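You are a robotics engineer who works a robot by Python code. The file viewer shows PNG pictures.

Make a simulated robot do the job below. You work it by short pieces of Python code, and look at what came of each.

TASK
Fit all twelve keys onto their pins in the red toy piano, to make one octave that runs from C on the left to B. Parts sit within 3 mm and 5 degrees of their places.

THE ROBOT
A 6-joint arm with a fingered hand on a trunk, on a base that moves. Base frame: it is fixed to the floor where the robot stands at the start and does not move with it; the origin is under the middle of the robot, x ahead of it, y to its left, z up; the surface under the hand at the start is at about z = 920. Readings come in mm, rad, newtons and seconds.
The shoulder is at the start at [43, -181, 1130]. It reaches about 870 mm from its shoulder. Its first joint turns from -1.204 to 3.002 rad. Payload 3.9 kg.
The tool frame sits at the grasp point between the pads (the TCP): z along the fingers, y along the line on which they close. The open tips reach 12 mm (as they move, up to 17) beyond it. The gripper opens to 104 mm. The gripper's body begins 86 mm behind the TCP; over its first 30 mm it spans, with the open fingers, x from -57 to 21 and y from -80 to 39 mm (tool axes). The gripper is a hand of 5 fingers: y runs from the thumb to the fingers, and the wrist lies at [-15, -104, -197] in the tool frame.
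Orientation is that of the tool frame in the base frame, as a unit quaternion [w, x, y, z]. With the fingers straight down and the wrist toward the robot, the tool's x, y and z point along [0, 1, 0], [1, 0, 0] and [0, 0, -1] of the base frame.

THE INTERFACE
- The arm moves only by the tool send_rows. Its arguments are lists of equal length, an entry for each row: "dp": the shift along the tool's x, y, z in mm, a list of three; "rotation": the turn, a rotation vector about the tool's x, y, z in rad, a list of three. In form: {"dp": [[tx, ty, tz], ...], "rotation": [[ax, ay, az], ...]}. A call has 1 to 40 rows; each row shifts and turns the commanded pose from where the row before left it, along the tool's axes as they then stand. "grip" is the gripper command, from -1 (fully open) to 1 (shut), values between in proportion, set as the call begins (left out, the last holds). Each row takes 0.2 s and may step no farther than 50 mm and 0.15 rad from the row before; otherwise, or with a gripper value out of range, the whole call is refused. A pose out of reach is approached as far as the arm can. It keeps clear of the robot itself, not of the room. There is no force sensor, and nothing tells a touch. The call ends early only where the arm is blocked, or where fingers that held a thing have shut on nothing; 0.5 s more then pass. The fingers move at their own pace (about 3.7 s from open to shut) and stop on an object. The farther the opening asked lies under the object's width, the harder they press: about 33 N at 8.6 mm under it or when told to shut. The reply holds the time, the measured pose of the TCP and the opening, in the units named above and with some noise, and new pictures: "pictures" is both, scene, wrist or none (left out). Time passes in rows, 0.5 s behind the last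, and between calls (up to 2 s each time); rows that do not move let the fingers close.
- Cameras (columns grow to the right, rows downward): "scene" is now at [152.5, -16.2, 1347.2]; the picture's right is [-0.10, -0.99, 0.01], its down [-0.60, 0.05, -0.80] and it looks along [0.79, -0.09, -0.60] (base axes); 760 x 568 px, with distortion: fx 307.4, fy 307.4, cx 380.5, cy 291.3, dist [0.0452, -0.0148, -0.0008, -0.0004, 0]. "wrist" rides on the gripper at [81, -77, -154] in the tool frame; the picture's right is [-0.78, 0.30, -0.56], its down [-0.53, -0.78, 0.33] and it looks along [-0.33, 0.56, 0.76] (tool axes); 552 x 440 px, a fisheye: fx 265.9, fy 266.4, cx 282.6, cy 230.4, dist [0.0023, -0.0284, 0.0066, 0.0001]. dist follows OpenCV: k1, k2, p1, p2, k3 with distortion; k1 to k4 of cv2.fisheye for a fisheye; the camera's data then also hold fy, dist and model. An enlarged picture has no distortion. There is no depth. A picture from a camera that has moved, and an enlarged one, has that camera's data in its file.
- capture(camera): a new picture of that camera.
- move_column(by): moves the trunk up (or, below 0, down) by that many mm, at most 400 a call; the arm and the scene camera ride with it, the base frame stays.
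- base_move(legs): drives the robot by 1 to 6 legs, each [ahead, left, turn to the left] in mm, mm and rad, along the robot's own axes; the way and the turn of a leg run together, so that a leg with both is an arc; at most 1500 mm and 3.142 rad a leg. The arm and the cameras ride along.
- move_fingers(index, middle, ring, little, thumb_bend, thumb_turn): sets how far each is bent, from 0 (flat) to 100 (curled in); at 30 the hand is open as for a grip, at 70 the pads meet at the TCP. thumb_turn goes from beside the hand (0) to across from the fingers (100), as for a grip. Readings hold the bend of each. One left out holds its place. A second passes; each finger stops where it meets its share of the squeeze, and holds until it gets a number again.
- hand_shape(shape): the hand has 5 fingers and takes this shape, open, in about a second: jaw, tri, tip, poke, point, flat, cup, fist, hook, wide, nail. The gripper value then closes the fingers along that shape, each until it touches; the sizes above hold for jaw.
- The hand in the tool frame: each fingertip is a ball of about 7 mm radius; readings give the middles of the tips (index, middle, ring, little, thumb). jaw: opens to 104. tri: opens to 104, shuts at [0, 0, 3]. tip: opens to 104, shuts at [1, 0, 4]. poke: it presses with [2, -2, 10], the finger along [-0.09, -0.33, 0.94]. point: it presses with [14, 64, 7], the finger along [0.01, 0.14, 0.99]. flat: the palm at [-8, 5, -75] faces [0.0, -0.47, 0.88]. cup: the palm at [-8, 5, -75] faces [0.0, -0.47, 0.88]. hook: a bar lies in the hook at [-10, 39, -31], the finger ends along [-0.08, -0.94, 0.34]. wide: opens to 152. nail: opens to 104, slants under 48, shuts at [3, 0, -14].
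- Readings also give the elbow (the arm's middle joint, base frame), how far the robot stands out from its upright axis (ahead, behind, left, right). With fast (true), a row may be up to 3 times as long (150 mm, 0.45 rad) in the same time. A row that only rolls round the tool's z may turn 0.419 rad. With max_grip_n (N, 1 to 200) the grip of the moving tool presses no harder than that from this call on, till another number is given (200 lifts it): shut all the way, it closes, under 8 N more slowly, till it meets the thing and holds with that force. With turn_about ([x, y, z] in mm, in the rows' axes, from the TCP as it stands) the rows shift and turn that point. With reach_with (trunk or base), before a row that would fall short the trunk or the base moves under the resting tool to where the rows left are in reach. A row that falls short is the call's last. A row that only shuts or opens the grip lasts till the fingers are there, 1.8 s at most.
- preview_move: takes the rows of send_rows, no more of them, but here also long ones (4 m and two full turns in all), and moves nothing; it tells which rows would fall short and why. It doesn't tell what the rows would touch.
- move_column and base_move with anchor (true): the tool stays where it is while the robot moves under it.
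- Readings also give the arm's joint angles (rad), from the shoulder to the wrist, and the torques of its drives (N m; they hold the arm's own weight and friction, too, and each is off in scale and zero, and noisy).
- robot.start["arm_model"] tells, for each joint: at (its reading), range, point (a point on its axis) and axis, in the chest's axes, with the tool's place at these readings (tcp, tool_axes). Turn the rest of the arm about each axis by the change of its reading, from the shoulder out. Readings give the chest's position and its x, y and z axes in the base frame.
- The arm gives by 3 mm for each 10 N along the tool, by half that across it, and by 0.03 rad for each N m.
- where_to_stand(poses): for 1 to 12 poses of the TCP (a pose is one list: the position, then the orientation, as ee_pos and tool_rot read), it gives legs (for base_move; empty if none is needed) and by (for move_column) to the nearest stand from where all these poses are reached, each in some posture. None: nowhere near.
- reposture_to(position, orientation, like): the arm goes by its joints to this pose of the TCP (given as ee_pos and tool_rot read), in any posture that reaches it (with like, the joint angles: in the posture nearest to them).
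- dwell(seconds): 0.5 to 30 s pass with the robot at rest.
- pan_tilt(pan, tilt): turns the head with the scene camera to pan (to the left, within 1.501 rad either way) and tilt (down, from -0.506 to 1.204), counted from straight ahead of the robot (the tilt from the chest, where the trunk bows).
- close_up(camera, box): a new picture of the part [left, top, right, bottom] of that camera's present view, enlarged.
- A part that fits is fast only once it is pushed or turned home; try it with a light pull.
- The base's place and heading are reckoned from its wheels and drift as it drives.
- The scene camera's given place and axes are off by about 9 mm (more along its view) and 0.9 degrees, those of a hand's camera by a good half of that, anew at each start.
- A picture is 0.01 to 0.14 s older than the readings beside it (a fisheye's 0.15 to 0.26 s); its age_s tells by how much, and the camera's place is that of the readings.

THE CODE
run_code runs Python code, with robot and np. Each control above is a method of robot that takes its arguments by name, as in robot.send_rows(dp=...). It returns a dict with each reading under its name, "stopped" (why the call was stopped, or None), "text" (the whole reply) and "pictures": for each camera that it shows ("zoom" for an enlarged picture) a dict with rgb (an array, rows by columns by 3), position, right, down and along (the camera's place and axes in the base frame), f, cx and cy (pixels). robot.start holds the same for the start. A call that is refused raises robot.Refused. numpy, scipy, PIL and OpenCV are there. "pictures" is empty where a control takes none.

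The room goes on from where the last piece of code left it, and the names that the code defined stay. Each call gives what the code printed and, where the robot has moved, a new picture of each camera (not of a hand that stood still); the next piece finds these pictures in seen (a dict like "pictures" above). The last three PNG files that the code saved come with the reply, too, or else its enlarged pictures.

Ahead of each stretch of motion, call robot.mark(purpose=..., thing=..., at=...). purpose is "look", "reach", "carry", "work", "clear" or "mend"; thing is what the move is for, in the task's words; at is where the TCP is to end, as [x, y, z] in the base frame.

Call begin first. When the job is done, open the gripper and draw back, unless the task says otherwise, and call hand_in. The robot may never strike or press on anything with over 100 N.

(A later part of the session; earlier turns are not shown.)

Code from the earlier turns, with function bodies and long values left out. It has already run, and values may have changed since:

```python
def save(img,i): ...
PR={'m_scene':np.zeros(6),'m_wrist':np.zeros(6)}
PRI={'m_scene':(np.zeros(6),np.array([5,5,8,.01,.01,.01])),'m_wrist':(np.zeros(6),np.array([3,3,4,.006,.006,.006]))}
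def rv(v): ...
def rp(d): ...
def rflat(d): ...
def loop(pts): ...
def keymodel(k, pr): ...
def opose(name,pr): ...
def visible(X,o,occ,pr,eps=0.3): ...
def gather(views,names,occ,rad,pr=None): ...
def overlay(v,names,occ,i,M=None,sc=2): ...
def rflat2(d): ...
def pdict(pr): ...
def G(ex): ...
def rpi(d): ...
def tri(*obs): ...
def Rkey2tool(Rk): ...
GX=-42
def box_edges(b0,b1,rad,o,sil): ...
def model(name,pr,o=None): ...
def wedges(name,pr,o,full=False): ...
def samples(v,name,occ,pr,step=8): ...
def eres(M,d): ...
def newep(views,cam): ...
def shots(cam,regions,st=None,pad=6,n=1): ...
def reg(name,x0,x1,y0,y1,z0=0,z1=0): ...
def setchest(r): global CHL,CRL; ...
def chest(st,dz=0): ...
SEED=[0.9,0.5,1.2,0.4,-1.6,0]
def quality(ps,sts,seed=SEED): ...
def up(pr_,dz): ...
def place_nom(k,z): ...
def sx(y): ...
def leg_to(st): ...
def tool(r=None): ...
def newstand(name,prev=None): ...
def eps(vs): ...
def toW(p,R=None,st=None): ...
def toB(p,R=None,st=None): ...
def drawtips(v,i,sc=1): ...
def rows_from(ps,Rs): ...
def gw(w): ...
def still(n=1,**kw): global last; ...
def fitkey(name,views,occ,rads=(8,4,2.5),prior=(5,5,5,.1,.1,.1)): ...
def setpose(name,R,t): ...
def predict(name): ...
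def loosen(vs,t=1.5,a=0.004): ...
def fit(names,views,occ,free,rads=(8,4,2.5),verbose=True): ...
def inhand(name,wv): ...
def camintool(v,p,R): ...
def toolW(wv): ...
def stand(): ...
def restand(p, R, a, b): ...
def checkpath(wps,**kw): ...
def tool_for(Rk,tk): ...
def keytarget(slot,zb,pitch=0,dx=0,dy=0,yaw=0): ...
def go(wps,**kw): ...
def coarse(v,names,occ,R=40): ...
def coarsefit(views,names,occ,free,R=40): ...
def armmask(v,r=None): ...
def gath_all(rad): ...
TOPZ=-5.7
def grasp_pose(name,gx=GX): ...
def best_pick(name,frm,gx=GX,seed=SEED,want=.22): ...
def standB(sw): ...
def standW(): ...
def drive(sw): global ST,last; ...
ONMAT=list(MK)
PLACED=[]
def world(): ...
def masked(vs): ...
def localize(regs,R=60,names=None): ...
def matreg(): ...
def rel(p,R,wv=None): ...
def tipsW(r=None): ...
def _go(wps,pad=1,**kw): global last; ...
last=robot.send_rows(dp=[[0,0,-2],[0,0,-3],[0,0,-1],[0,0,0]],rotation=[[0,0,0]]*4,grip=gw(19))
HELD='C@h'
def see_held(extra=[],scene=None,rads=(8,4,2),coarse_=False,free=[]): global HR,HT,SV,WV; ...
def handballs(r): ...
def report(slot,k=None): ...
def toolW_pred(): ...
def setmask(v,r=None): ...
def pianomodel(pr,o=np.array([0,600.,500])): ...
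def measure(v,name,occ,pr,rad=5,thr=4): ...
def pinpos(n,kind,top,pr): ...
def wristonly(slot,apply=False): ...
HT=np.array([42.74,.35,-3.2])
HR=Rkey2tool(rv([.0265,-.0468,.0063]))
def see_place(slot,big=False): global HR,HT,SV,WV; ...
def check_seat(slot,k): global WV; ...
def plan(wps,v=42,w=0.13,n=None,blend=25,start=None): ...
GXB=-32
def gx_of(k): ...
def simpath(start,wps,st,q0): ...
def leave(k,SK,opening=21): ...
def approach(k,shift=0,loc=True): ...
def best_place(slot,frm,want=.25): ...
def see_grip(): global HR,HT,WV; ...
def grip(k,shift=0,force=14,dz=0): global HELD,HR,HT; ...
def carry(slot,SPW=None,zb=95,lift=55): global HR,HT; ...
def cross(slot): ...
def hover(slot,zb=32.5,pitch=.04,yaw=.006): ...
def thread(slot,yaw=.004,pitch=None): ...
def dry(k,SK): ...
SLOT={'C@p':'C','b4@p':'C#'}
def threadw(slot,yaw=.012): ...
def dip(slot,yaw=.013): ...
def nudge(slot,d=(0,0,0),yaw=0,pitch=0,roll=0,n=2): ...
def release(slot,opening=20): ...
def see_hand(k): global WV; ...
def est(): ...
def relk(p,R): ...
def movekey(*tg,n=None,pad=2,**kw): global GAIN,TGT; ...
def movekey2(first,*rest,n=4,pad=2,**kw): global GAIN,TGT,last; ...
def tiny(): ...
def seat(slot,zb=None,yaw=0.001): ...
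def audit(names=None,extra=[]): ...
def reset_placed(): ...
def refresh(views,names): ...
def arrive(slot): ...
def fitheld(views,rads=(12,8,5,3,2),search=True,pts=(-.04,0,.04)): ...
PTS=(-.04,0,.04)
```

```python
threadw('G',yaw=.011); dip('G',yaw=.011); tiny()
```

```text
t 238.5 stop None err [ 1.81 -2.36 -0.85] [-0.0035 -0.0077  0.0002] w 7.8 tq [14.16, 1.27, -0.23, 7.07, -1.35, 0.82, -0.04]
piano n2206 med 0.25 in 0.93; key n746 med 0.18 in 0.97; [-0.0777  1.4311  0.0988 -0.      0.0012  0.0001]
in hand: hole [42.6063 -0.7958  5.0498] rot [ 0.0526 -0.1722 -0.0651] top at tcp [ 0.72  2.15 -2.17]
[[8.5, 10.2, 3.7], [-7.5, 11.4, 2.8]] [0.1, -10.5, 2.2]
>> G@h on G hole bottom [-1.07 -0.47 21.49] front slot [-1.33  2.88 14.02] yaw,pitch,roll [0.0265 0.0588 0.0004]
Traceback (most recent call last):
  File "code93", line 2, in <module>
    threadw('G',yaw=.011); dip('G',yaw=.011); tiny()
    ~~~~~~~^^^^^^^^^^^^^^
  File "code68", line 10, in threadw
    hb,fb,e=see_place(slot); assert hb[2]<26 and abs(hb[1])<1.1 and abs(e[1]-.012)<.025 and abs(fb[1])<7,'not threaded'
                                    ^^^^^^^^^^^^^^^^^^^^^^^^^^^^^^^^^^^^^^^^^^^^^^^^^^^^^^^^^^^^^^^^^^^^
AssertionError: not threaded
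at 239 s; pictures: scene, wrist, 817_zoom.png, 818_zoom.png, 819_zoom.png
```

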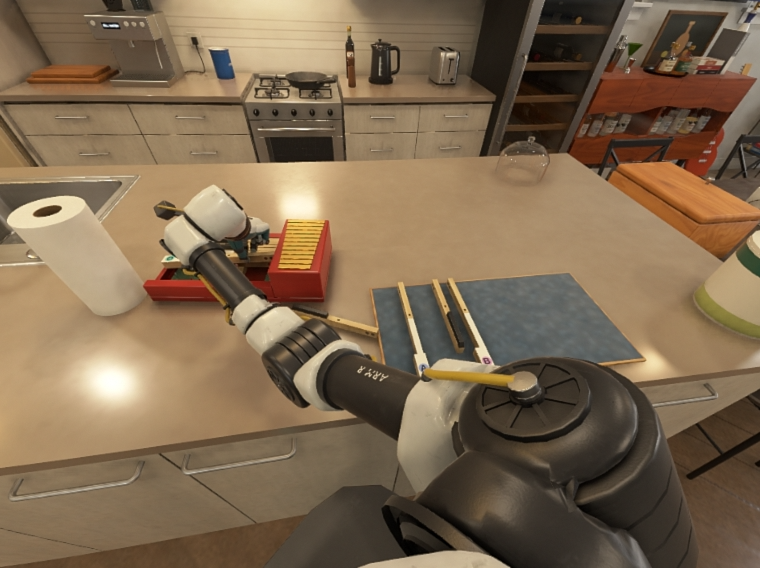

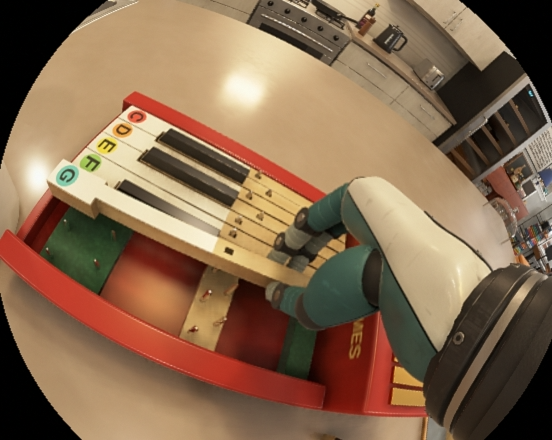

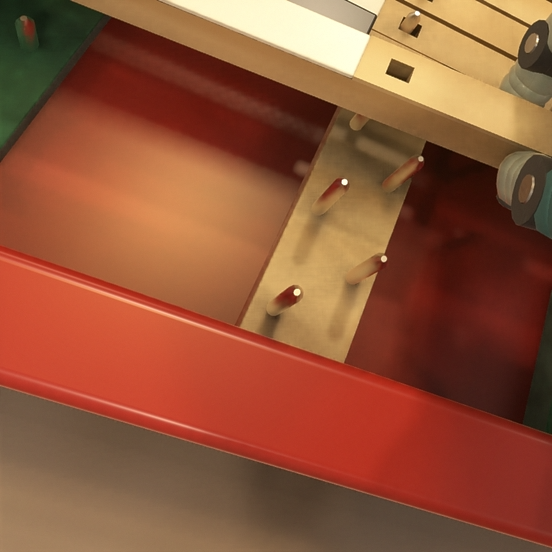

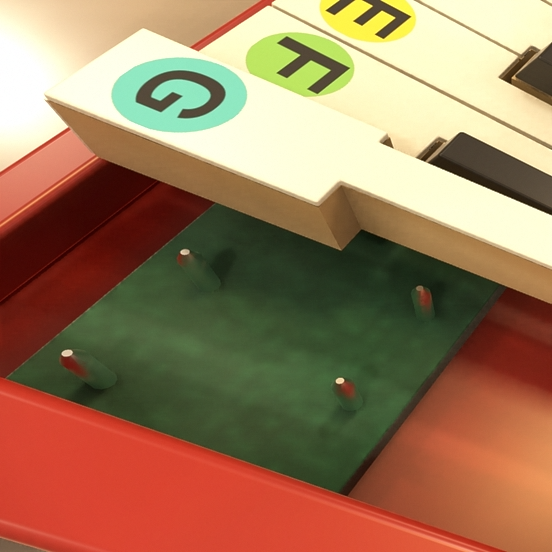

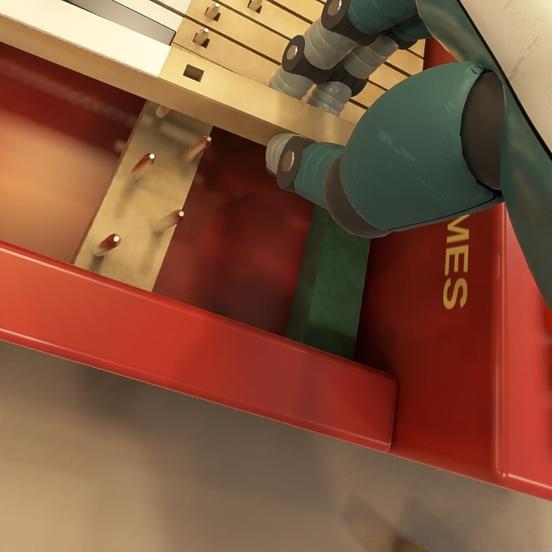

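```python
seat('G',zb=13.5,yaw=-.003); release('G')
```

```text
zb 13.5
t 239.8 stop None err [-0.86  0.69  0.63] [ 0.0002  0.0088 -0.0017] w 7.7 tq [14.81, 0.14, -0.65, 6.48, -1.27, 0.72, -0.06]
piano n2161 med 0.25 in 0.92; key n730 med 0.16 in 0.97; [-0.3144  1.2208 -0.1226  0.001   0.0018 -0.0022]
in hand: hole [42.5503 -0.4638  3.7578] rot [ 0.0562 -0.1426 -0.0614] top at tcp [ 0.51  2.31 -2.21]
[[7.4, 11.1, 4.6], [-8.6, 11.8, 4.2]] [0.1, -10.5, 2.2]
>> G@h on G hole bottom [-0.72 -0.44 15.06] front slot [-0.99 -1.43  6.76] yaw,pitch,roll [-0.0077  0.0654  0.0012]
Traceback (most recent call last):
  File "code94", line 2, in <module>
    seat('G',zb=13.5,yaw=-.003); release('G')
    ~~~~^^^^^^^^^^^^^^^^^^^^^^^
  File "code81", line 6, in seat
    hb,fb,e=see_place(slot); assert hb[2]<18.5 and abs(fb[1])<1.1 and fb[2]<6.2,'front pin not in'
                                    ^^^^^^^^^^^^^^^^^^^^^^^^^^^^^^^^^^^^^^^^^^^
AssertionError: front pin not in
at 240 s; pictures: scene, wrist, 825_zoom.png, 826_zoom.png, 827_zoom.png
```

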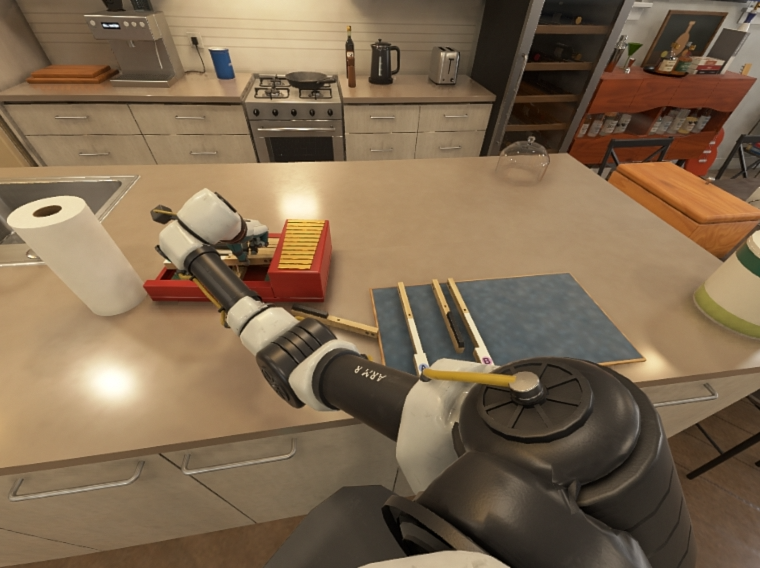

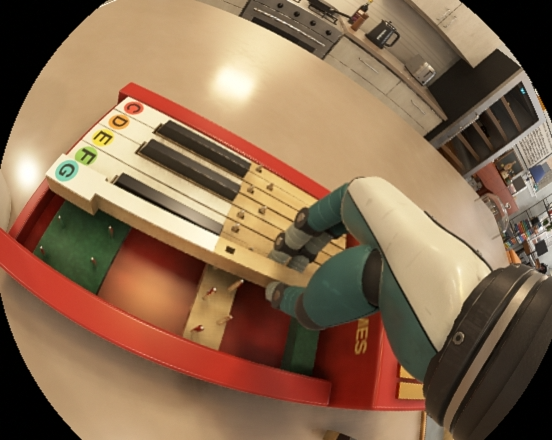

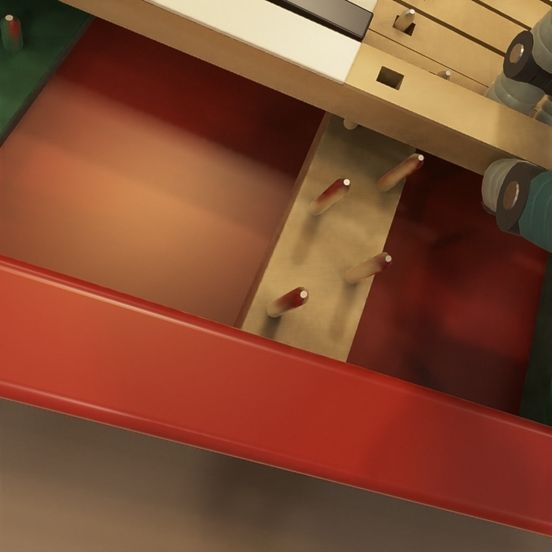

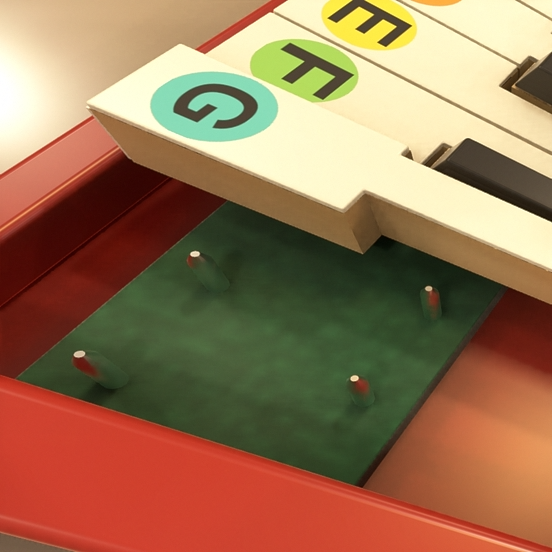

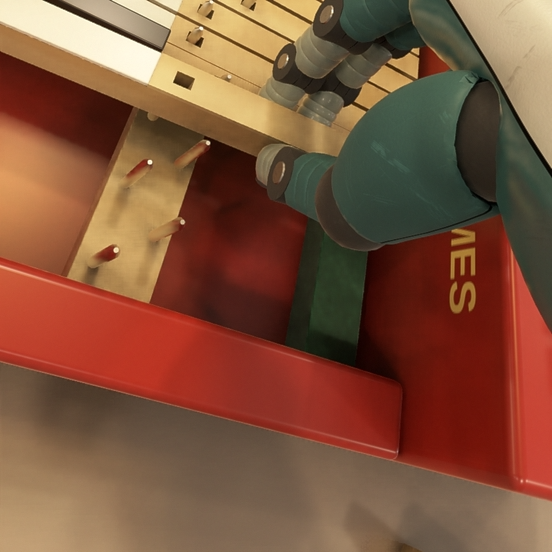

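```python
hb,fb,e=nudge('G',(.5,.3,-.5),yaw=.008); assert fb[2]<6 and abs(fb[1])<1.1
release('G')
```

```text
t 240.7 stop None pos [765.  354.1 987.2] err [ 0.97  1.03 -1.  ] [-0.0004 -0.0004  0.0036] w 7.7 q [0.902, 0.003, 0.0, 0.96, -0.492, -1.339, 0.906] tq [14.66, 1.14, -0.31, 6.88, -1.44, 0.74, 0.01]
piano n2153 med 0.25 in 0.92; key n680 med 0.11 in 0.99; [-0.0507  0.1613  0.0491 -0.0003  0.0017 -0.0002]
in hand: hole [42.4175 -0.2376  3.7162] rot [ 0.061  -0.1581 -0.0498] top at tcp [ 0.58  2.07 -2.89]
[[7.4, 11.1, 4.6], [-8.6, 11.8, 4.2]] [0.1, -10.5, 2.2]
>> G@h on G hole bottom [-0.38 -0.32 13.82] front slot [-0.8  -1.51  3.57] yaw,pitch,roll [-0.0094  0.0809  0.0087]
Traceback (most recent call last):
  File "code95", line 2, in <module>
    hb,fb,e=nudge('G',(.5,.3,-.5),yaw=.008); assert fb[2]<6 and abs(fb[1])<1.1
                                                    ^^^^^^^^^^^^^^^^^^^^^^^^^^
AssertionError
at 241 s; pictures: scene, wrist, 833_zoom.png, 834_zoom.png, 835_zoom.png
```

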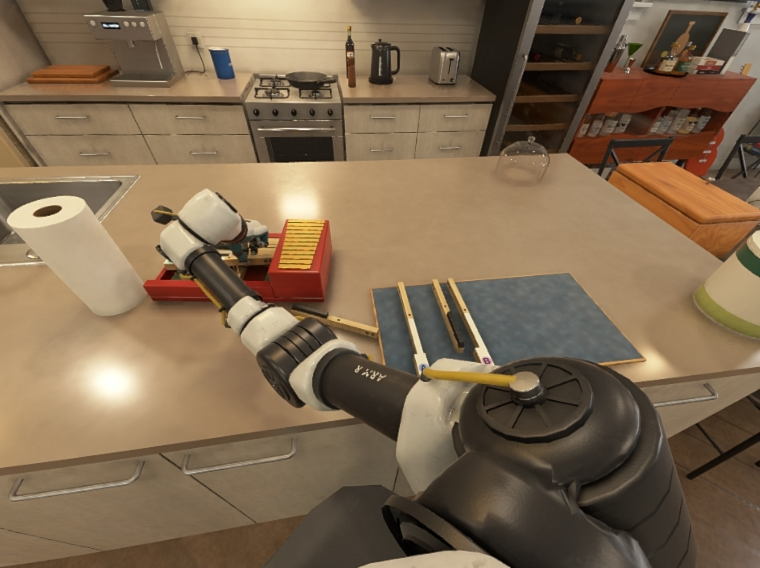

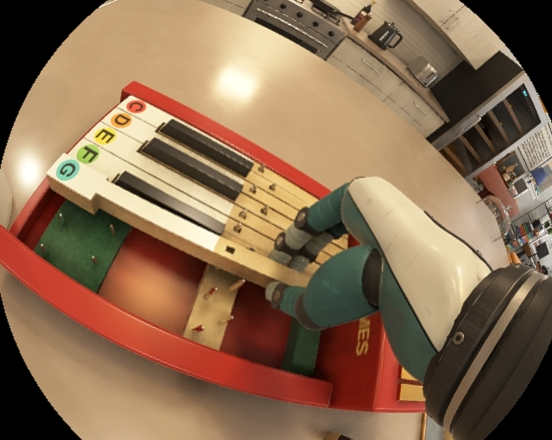

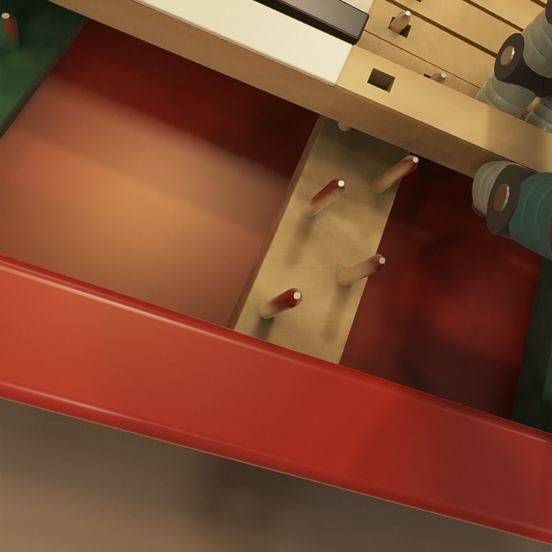

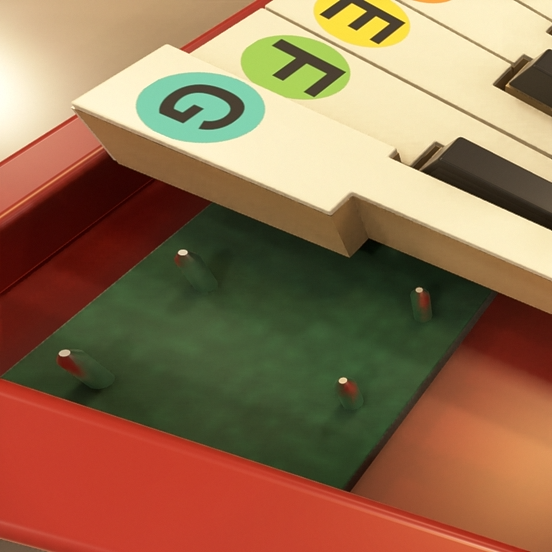

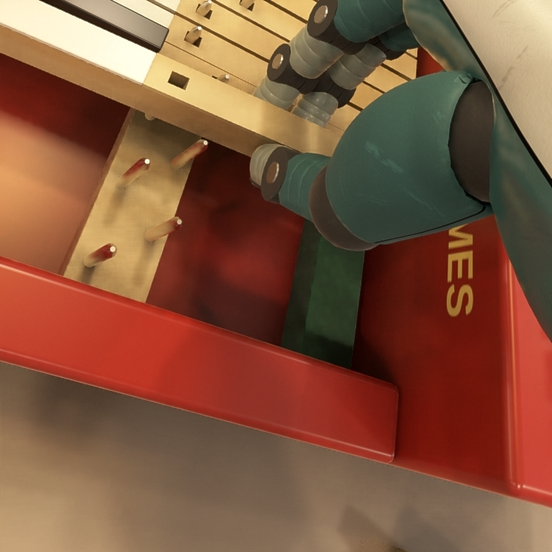

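```python
release('G')
```

```text
t 242.3 None [764.7, 354.0, 987.5] w 19.3 [[9.0, 17.3, 3.5], [-9.9, 16.4, 3.8], [-24.7, -7.2, -56.5], [-36.7, -8.1, -60.9], [-0.6, -18.1, 2.2]] [62.0, 62.0, 96.0, 96.0, 63.0, 100.0]
w146:G@p 170/0.18/1.00; w146:G@p 168/0.23/0.96; w146:G@p 129/0.21/1.00; w146:G@p 95/0.15/1.00;
  o_G@p [763.5436 397.5993 972.3551   1.3817  -0.0069   0.0065] sd [0.187  0.1095 0.4117 0.0017 0.0034 0.002 ]
>> G@p on G hole bottom [-0.86 -0.48 -1.1 ] front slot [-0.86 -0.02 -0.17] yaw,pitch,roll [ 0.0036 -0.0073  0.0062]
at 242 s; pictures: scene, wrist, z1.png
```

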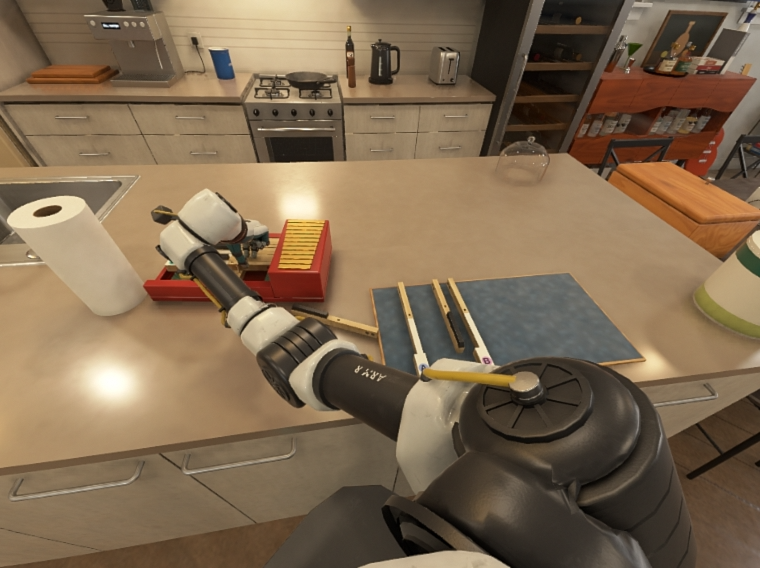

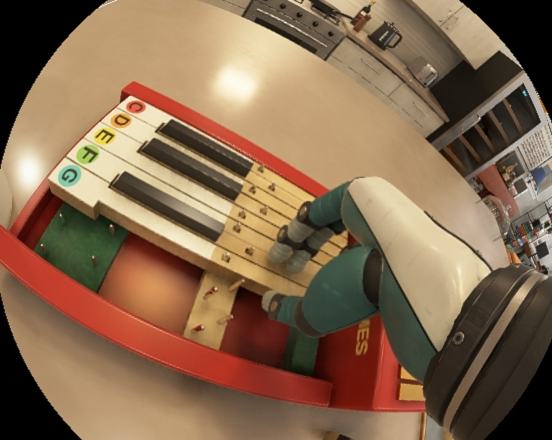

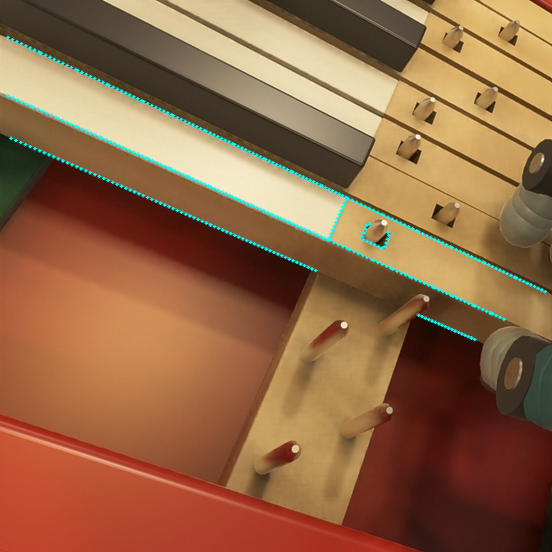

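```python
print(PLACED,SLOT,standW(),GX,GXB,TOPZ)
NAME='black key (G#)'; SK=best_pick('b1',standW(),GXB); dry('b1',SK)
for a in ONMAT: print(a,PR['o_'+a])
```

```text
['C@p', 'b4@p', 'D@p', 'b3@p', 'E@p', 'F@p', 'b2@p', 'G@p'] {'C@p': 'C', 'b4@p': 'C#', 'D@p': 'D', 'b3@p': 'D#', 'E@p': 'E', 'F@p': 'F', 'b2@p': 'F#', 'G@p': 'G'} (np.float64(20.246861986778008), np.float64(199.12822414180786), np.float64(0.6438563484573802)) -42 -32 -5.7
stand [ 23.2  200.     0.36] quality 0.24 [   0.31    1.      1.46    1.58   -1.57   -1.17   52.47 1120.41]
after drive [ 772.4738  148.1174 1055.    ] err 0.0 margin 0.38 step 0.17
A [539.5013   5.4473 947.9546   3.0756  -0.       0.    ]
B [ 530.9689 -124.4611  947.9257    3.092     0.        0.    ]
b1 [549.66   -83.4662 947.957    3.0761  -0.      -0.0001]
b5 [560.2789 164.9189 941.6818   1.0515   0.0001  -0.0001]
at 242 s; pictures: none, as the robot has not moved
```

```python
leave('b1',SK,opening=20); approach('b1',0.3); overlay(WV[0],['b1'],world(),1,sc=1)
```

```text
t 243.6 stop None pos [ 764.1  352.7 1056.2] err [-0.6 -1.3  1.2] [-0.0016 -0.0012  0.0019] w 19.4 q [1.07, -0.002, 0.0, 0.887, -0.494, -1.506, 0.817] tq [14.96, 0.35, -0.39, 6.77, -1.41, 0.66, -0.05]
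t 245.1 drive None [ 28.037 200.582   0.352] want [ 23.2  200.     0.36]
shift [10 -4] 0.62; shift [8 1] 0.79; 
s147:P 175/0.37/0.94; s147:C@p 66/0.24/0.64; s147:b4@p 114/0.37/0.97; s147:D@p 75/0.19/1.00; s147:b3@p 120/0.43/0.99; s147:E@p 104/0.28/1.00; s147:F@p 75/0.34/0.77; s147:b2@p 111/0.44/0.80; s147:G@p 129/0.90/0.63; s147:B 93/0.11/1.00; s147:b1 75/0.07/1.00;
  st_19 [-7.146  -0.1504  0.0124] sd [0.2161 0.3601 0.0004]
  e_s147 [ 0.0001 -0.      0.0291  0.     -0.0002  0.    ] sd [0.1    0.1    0.088  0.0003 0.0002 0.0003]
rows 20 max err 0.0 min margin 0.38 max step 0.18 min elbow z 1058 | every row is in reach fingertips at the last pose, as now bent (base frame): [[580.0, -74.0, 962.0], [598.0, -76.0, 962.0], [612.0, -101.0, 1022.0], [623.0, -103.0, 1028.0], [586.0, -110.0, 963.0]]
t 249.8 stop None pos [587.2 -92.  968.4] err [-0.46  0.39  2.14] [-0.0041 -0.0039  0.0022] w 19.4 q [0.288, 1.07, 0.0, 1.536, 1.648, -1.546, -1.105] tq [6.85, 12.26, -0.27, 3.76, 0.08, 0.54, -0.04]
fit n515 med 0.26 in 0.95 [ 0.0849  0.752   0.7582  0.0005 -0.0012 -0.0015] {'A': [539.502, 5.462, 947.929, 3.079], 'B': [530.985, -124.848, 947.918, 3.093], 'b1': [549.605, -83.808, 947.995, 3.076]}
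in hand: hole [31.7111  0.3041 19.2656] rot [ 0.0028  0.0038 -0.0049] top at tcp [ 0.    0.46 19.39]
true [581.1404 -86.3856 967.3779] read [581.148  -84.8738 968.4   ] [[9.0, 17.3, 3.5], [-9.9, 16.4, 3.8], [-25.5, -7.1, -56.4], [-36.7, -8.1, -60.9], [-0.6, -18.1, 2.2]]
at 250 s; pictures: scene, wrist, z1.png
```

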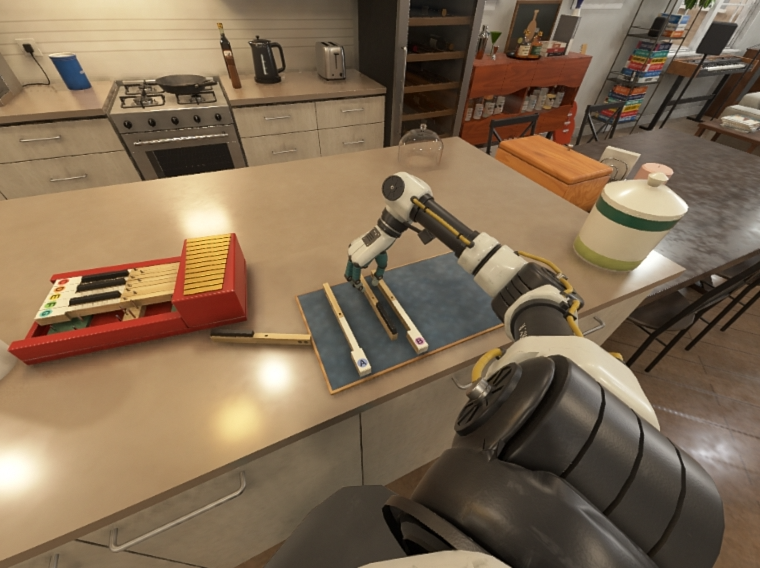

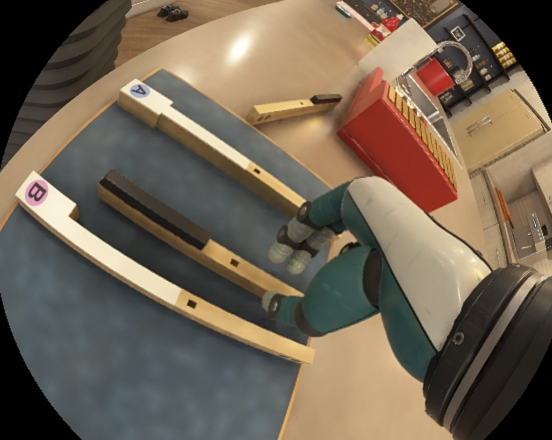

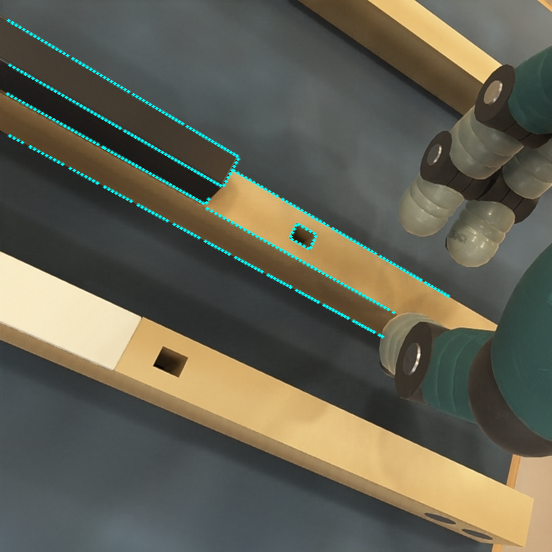

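```python
grip('b1',0.3,force=15,dz=0.7); overlay(WV[0],[HELD],world()+[HELD],1,sc=1)
```

```text
t 251.0 stop None pos [587.3 -90.6 942.5] err [-0.33  0.58 -1.52] [ 0.0035  0.004  -0.0011] w 19.4 q [0.288, 1.012, 0.0, 1.499, 1.59, -1.555, -1.145] tq [7.01, 12.01, -0.32, 3.89, 0.09, 0.53, -0.02]
t 252.4 None [587.2, -90.7, 942.6] w 8.1 [[8.9, 11.4, 4.0], [-9.2, 11.4, 3.9], [-25.3, -7.7, -60.9], [-35.1, -7.9, -66.2], [-0.4, -11.6, 3.1]] [67.0, 67.0, 99.0, 100.0, 67.0, 100.0]
w150:b1@h 195/0.38/0.99; w150:b1@h 163/0.38/0.98;
  o_b1@h [550.2398 -80.8675 949.8588   3.0824   0.015    0.0326] sd [0.089  0.185  0.369  0.0021 0.0043 0.0019]
in hand: hole [31.0942  0.2108 -6.7818] rot [ 0.0315 -0.0178 -0.0018] top at tcp [ 0.    0.28 -7.33]
at 252 s; pictures: scene, wrist, z1.png
```

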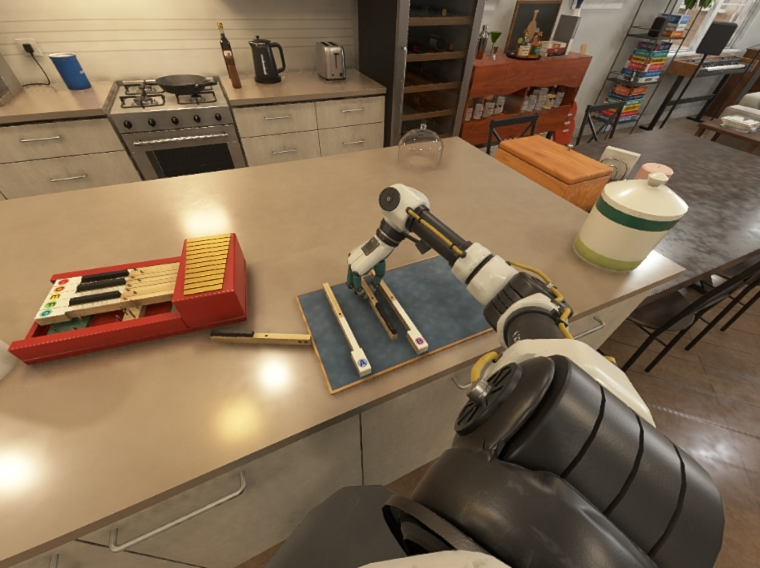

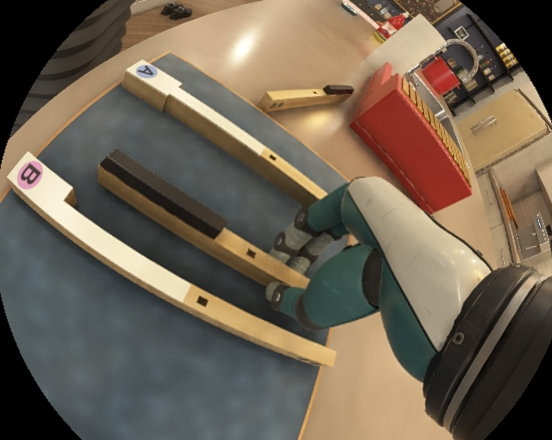

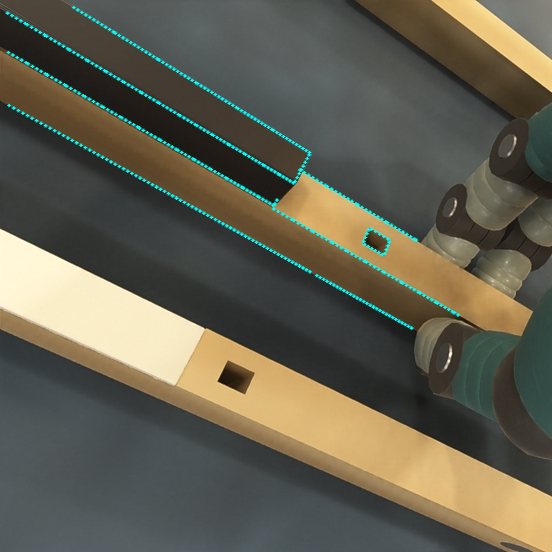

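```python
carry('G#',best_place('G#',standW(),want=.3)); tiny()
```

```text
stand [ 23.2 200.    0.6] quality 0.33 [   0.98   -0.07    0.79   -0.59   -1.35    0.82   66.56 1119.74]
rows 20 max err 0.0 min margin 0.34 max step 0.18 min elbow z 1051 | every row is in reach fingertips at the last pose, as now bent (base frame): [[785.0, 175.0, 1058.0], [777.0, 159.0, 1058.0], [752.0, 153.0, 1123.0], [746.0, 144.0, 1128.0], [760.0, 175.0, 1059.0]]
t 256.8 stop None pos [ 769.7  171.1 1061.7] err [-0.32 -1.05 -1.1 ] [ 0.0017  0.0022 -0.0006] w 7.2 q [1.042, -0.061, 0.0, 0.963, -0.522, -1.503, 0.738] tq [15.51, -0.24, -0.36, 6.61, -1.46, 0.72, 0.01]
t 258.1 drive None [ 24.022 196.451   0.6  ] want [ 23.2 200.    0.6]
at 258 s; pictures: scene, wrist, z1.png
```

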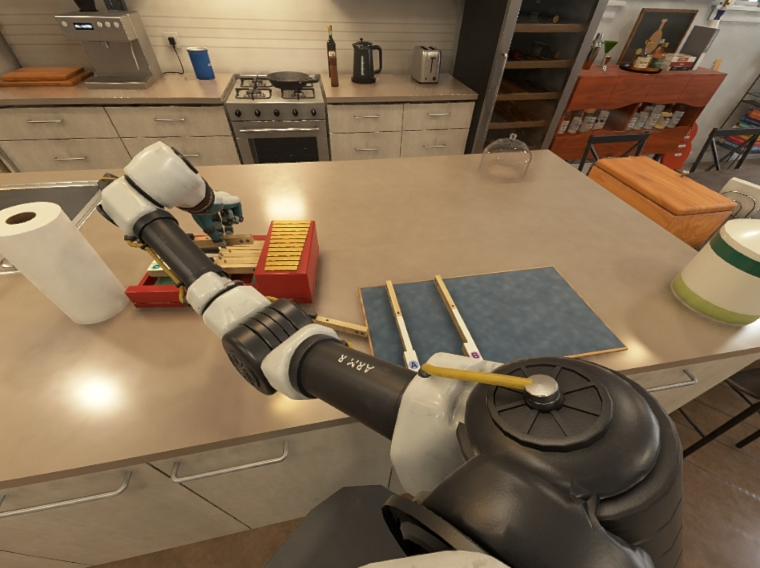

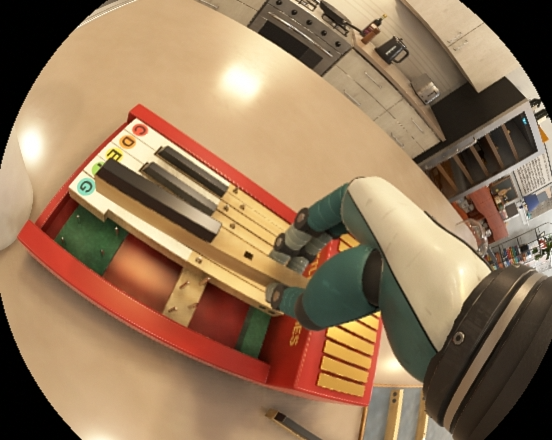

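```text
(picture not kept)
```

```python
arrive('G#'); overlay(WV[0],[HELD],world()+[HELD],1,sc=1)
```

```text
shift [-8  2] 0.60; shift [-7  2] 0.64; 
s151:P 41/0.32/0.95; s151:D@p 45/0.21/1.00; s151:b3@p 45/0.49/1.00; s151:E@p 39/0.39/1.00; s151:G@p 30/1.40/0.03; s151:P 102/0.24/0.94; s151:b4@p 37/0.11/0.92; s151:D@p 59/0.21/1.00; s151:b3@p 56/0.38/1.00; s151:E@p 48/0.50/1.00; s151:F@p 28/0.09/1.00; s151:G@p 35/1.50/0.03;
  st_20 [-8.0028  0.2267  0.0082] sd [0.3597 0.5188 0.0006]
  e_s151 [-0.0001  0.      0.0046 -0.0001 -0.0002 -0.    ] sd [0.1    0.1    0.0938 0.0002 0.0002 0.0003]
piano n2446 med 0.19 in 0.95; key n552 med 0.17 in 0.93; [-1.7016  1.6307  0.1343 -0.0027  0.0006  0.0007]
in hand: hole [31.8277 -0.981  -4.9462] rot [ 0.0262 -0.0594 -0.0225] top at tcp [ 0.06 -0.24 -6.83]
[[8.6, 10.1, 4.0], [-7.6, 9.7, 3.5]] [-0.2, -11.6, 3.5]
>> b1@h on G# hole bottom [ 0.18  4.08 94.01] front slot [-0.11  6.56 86.74] yaw,pitch,roll [ 0.0244  0.0714 -0.002 ]
>> b1@h on G# hole bottom [ 0.12  4.12 94.  ] front slot [-0.16  6.53 86.78] yaw,pitch,roll [ 0.0237  0.0709 -0.0023]
>> G@p on G hole bottom [-0.92 -0.    0.08] front slot [-0.92 -0.14  0.04] yaw,pitch,roll [-0.0011  0.0003  0.0037]
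>> b2@p on F# hole bottom [-0.25 -0.3   0.1 ] front slot [-0.25 -0.4   0.1 ] yaw,pitch,roll [-0.001  -0.      0.0001]
at 258 s; pictures: z1.png
```

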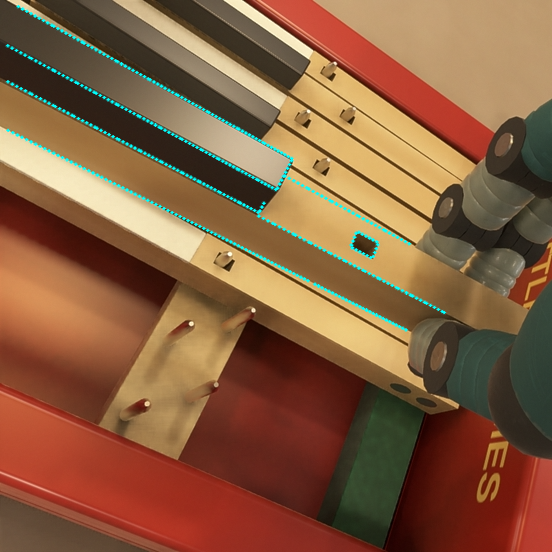

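```python
hover('G#',33,.03,.013); overlay(WV[0],[HELD],world()+[HELD],1,sc=1)
```

```text
t 259.8 stop None pos [753.  348.1 999.4] err [-1.06  0.17 -0.84] [ 0.0004 -0.0069 -0.003 ] w 7.2 q [0.948, -0.047, 0.0, 0.935, -0.499, -1.375, 0.812] tq [15.04, 0.56, -0.05, 6.81, -1.38, 0.72, -0.04]
piano n2258 med 0.25 in 0.92; key n658 med 0.17 in 0.94; [-0.8436  1.1313 -0.0425 -0.0016  0.0022 -0.0003]
in hand: hole [31.4476 -0.6844 -4.318 ] rot [ 0.0283 -0.0472 -0.0281] top at tcp [ 0.05  0.22 -5.79]
[[8.6, 10.1, 4.0], [-7.6, 9.7, 3.5]] [-0.2, -11.6, 3.5]
>> b1@h on G# hole bottom [-0.69 -1.   32.53] front slot [-0.73  1.05 30.5 ] yaw,pitch,roll [0.0202 0.0199 0.0009]
at 260 s; pictures: scene, wrist, z1.png
```

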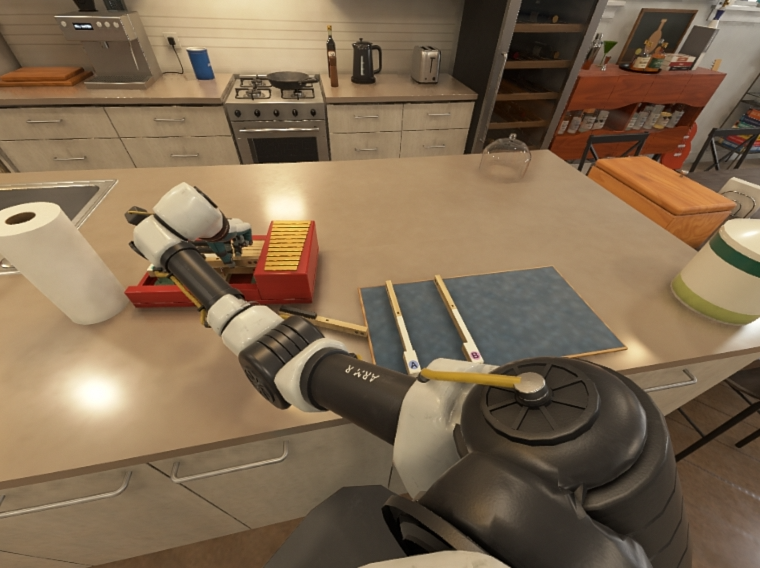

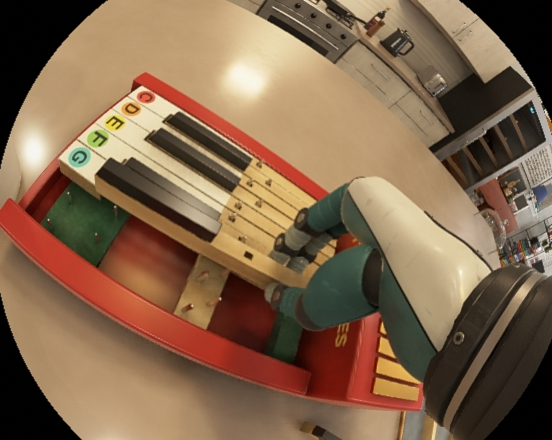

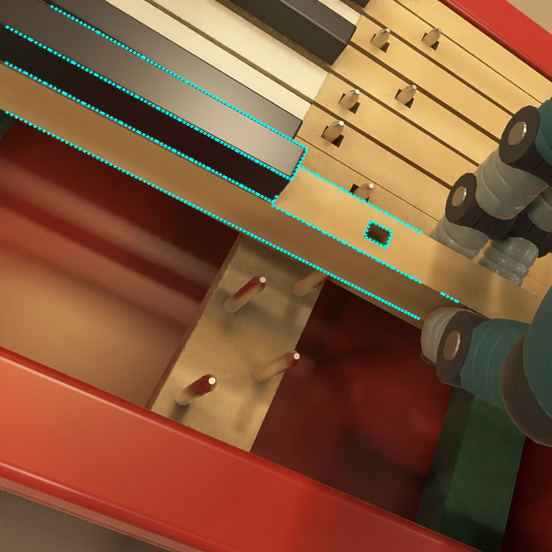

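```python
thread('G#',yaw=.016); overlay(WV[0],[HELD],world()+[HELD],1,sc=1)
```

```text
t 261.5 stop None err [ 0.95 -1.93  1.93] [-0.001   0.0044 -0.0037] w 7.2 tq [15.42, 0.53, -0.43, 6.31, -1.43, 0.83, 0.01]
piano n2316 med 0.28 in 0.91; key n667 med 0.15 in 0.91; [-1.8872  0.2241  0.6488 -0.0013  0.0005  0.0005]
in hand: hole [31.9084 -0.9321 -4.8338] rot [ 0.0274 -0.0602 -0.0207] top at tcp [ 0.06 -0.25 -6.74]
[[8.6, 10.1, 4.0], [-7.6, 9.7, 3.5]] [-0.2, -11.6, 3.5]
>> b1@h on G# hole bottom [-0.82  0.34 21.73] front slot [-1.15  0.69 13.49] yaw,pitch,roll [ 0.0035  0.0809 -0.0001]
at 261 s; pictures: scene, wrist, z1.png
```

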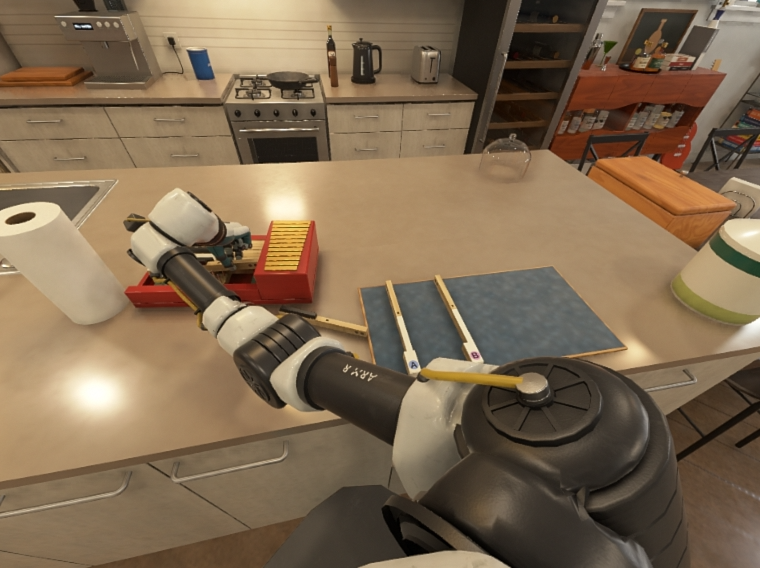

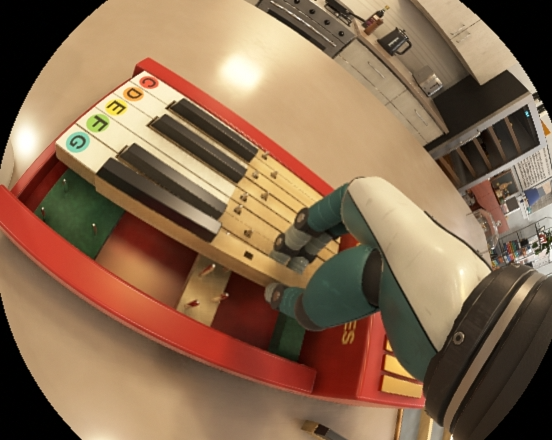

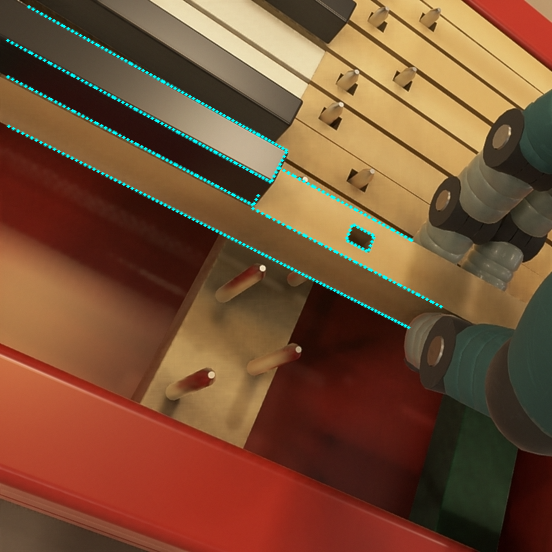

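```python
seat('G#',yaw=.003); release('G#')
```

```text
zb 16.179538929278365
t 262.7 stop None err [-0.47  0.95 -0.85] [-0.0028  0.0003  0.0075] w 7.2 tq [15.06, 0.23, -0.39, 7.01, -1.67, 0.72, -0.03]
piano n2274 med 0.30 in 0.91; key n682 med 0.14 in 0.94; [ 1.0217 -0.0145  0.281   0.0043  0.0069 -0.0025]
in hand: hole [31.8409 -1.1183 -4.9388] rot [ 0.0316 -0.0581 -0.026 ] top at tcp [ 0.06 -0.26 -6.77]
[[8.6, 10.1, 4.0], [-7.6, 9.7, 3.5]] [-0.2, -11.6, 3.5]
>> b1@h on G# hole bottom [-0.33 -0.04 16.31] front slot [-1.06  0.17  4.07] yaw,pitch,roll [0.0021 0.1203 0.007 ]
t 264.8 None [753.0, 348.8, 986.8] w 21.2 [[9.1, 16.7, 4.5], [-7.8, 16.8, 4.1], [-24.7, -7.3, -54.8], [-35.6, -9.4, -62.1], [0.4, -18.9, 2.6]] [62.0, 62.0, 95.0, 96.0, 62.0, 100.0]
w156:b1@p 204/0.12/0.99; w156:b1@p 156/0.10/0.96; w156:b1@p 155/0.13/0.99; w156:b1@p 119/0.08/0.96;
  o_b1@p [746.6053 384.8092 973.7977   1.3742  -0.0062   0.0072] sd [0.1094 0.0639 0.2293 0.0017 0.0033 0.0013]
>> b1@p on G# hole bottom [-0.67  0.26  0.33] front slot [-0.68 -0.13  1.  ] yaw,pitch,roll [-0.0038 -0.0066  0.0069]
at 265 s; pictures: scene, wrist, z1.png
```

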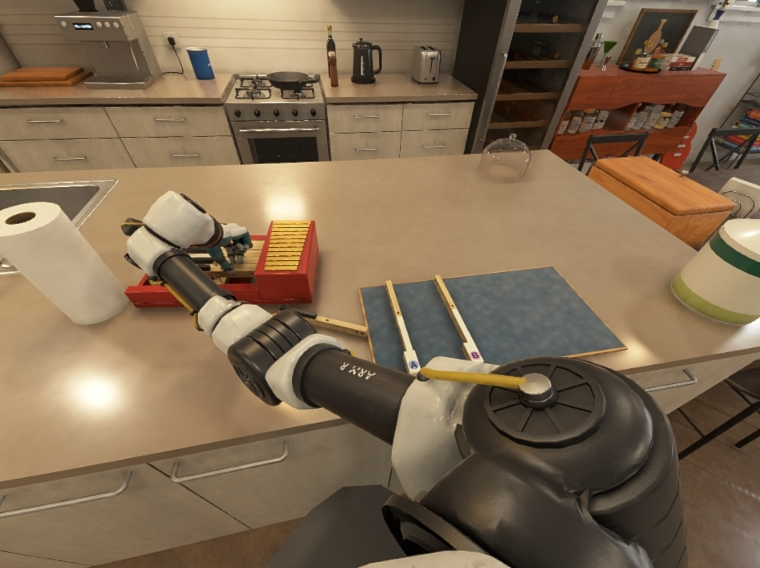

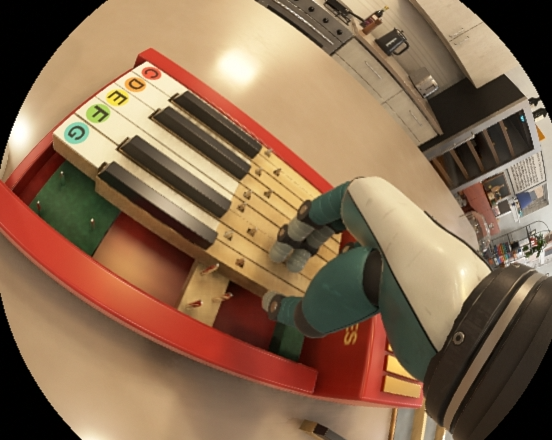

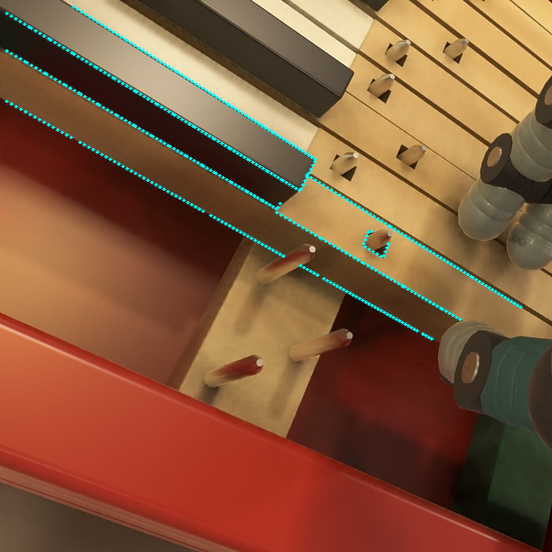

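```python
NAME='A key'; print(standW()); SK=best_pick('A',standW()); dry('A',SK)
g=grasp_pose('A',GX); print(quality([up(g,0),up(g,50)],[tuple(standW())+(0,)],SEED))
```

```text
(np.float64(23.994695397031293), np.float64(196.79430586468186), np.float64(0.5941580190247677))
stand [ 23.2  200.     0.44] quality 0.22 [   0.18    1.03    1.68    1.57   -1.42   -0.96   52.14 1118.49]
after drive [ 757.1322  246.2179 1055.    ] err 0.0 margin 0.33 step 0.18
(array([-1.]), array([[[  -0.5825,    1.8449,    1.6043,    2.6226,   -0.7073,   -1.4388,    5.3958, 1339.778 ]],

       [[  -0.4072,    1.8159,    1.6827,    2.3776,   -0.7861,   -1.1552,    5.5666, 1343.5286]]]))
at 265 s; pictures: none, as the robot has not moved
```

```python
def approach(k,shift=0,loc=True,h=70):
    if loc: localize([reg('P',-230,10,-100,100,0,60),matreg()])
    gp,gR=toB(*grasp_pose(k,gx_of(k))); gp=gp+gR@[0,shift,0]; wps=[(gp+[0,0,h],gR),(gp+[0,0,24],gR)]
    rows=checkpath(wps); assert rows[:,6].max()<1 and rows[:,7].min()>.03
    go(wps,pad=2); see_hand(k); print('true',toolW(WV)[0],'read',toW(tool()[0]),last['fingertips'])
SK=(23.2,200.,.40)
print(quality([up(g,0),up(g,50),up(g,95)],[SK+(0,)],SEED)[0])
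leave('A',SK,opening=20); approach('A',0,h=90); overlay(WV[0],['A'],world(),1,sc=1)
```

```text
[0.2503]
t 266.1 stop None pos [ 752.2  350.7 1054.2] err [-0.8  1.9 -0.8] [ 0.0028 -0.0003  0.0015] w 21.2 q [1.063, -0.052, 0.0, 0.902, -0.496, -1.497, 0.771] tq [15.48, 0.09, -0.59, 6.2, -1.29, 0.57, -0.01]
t 267.4 drive None [ 24.019 206.095   0.4  ] want [ 23.2 200.    0.4]
shift [ 6 -1] 0.61; shift [4 1] 0.84; 
s157:P 119/0.30/0.92; s157:b4@p 57/0.61/0.77; s157:b3@p 67/0.34/1.00; s157:E@p 51/0.11/1.00; s157:F@p 36/0.82/0.56; s157:b2@p 73/0.41/0.73; s157:G@p 47/0.43/1.00; s157:b1@p 107/0.57/0.89; s157:A 50/0.14/0.98; s157:B 117/0.13/1.00;
  st_21 [-7.4162 -0.4193  0.0116] sd [0.2654 0.3848 0.0005]
  e_s157 [ 0.0001 -0.0001  0.1174  0.0002 -0.0004  0.    ] sd [0.1    0.1    0.0896 0.0003 0.0002 0.0003]
rows 20 max err 0.0 min margin 0.32 max step 0.17 min elbow z 1055 | every row is in reach fingertips at the last pose, as now bent (base frame): [[581.0, 13.0, 961.0], [598.0, 13.0, 961.0], [613.0, -13.0, 1020.0], [624.0, -16.0, 1027.0], [588.0, -22.0, 962.0]]
t 272.4 stop None pos [589.2  -3.4 965.5] err [ 0.37  0.16 -0.73] [ 0.0038 -0.0061 -0.002 ] w 21.2 q [0.293, 0.956, 0.0, 1.695, 1.511, -1.536, -0.916] tq [7.32, 10.27, -0.29, 3.6, -0.25, 0.69, -0.03]
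fit n515 med 0.12 in 0.99 [ 0.5422 -0.1942  0.1747 -0.0006  0.0003 -0.0015] {'A': [539.304, 5.397, 947.94, 3.079]}
in hand: hole [41.3186  0.8922 18.0031] rot [-0.0034  0.0059 -0.0005] top at tcp [ 0.    0.91 18.24]
true [580.3837   1.9867 966.1863] read [581.7837   3.0069 965.5   ] [[9.1, 16.7, 4.5], [-8.1, 18.3, 4.0], [-24.7, -7.3, -54.8], [-35.6, -9.4, -62.1], [-0.3, -18.5, 3.0]]
at 272 s; pictures: scene, wrist, z1.png
```

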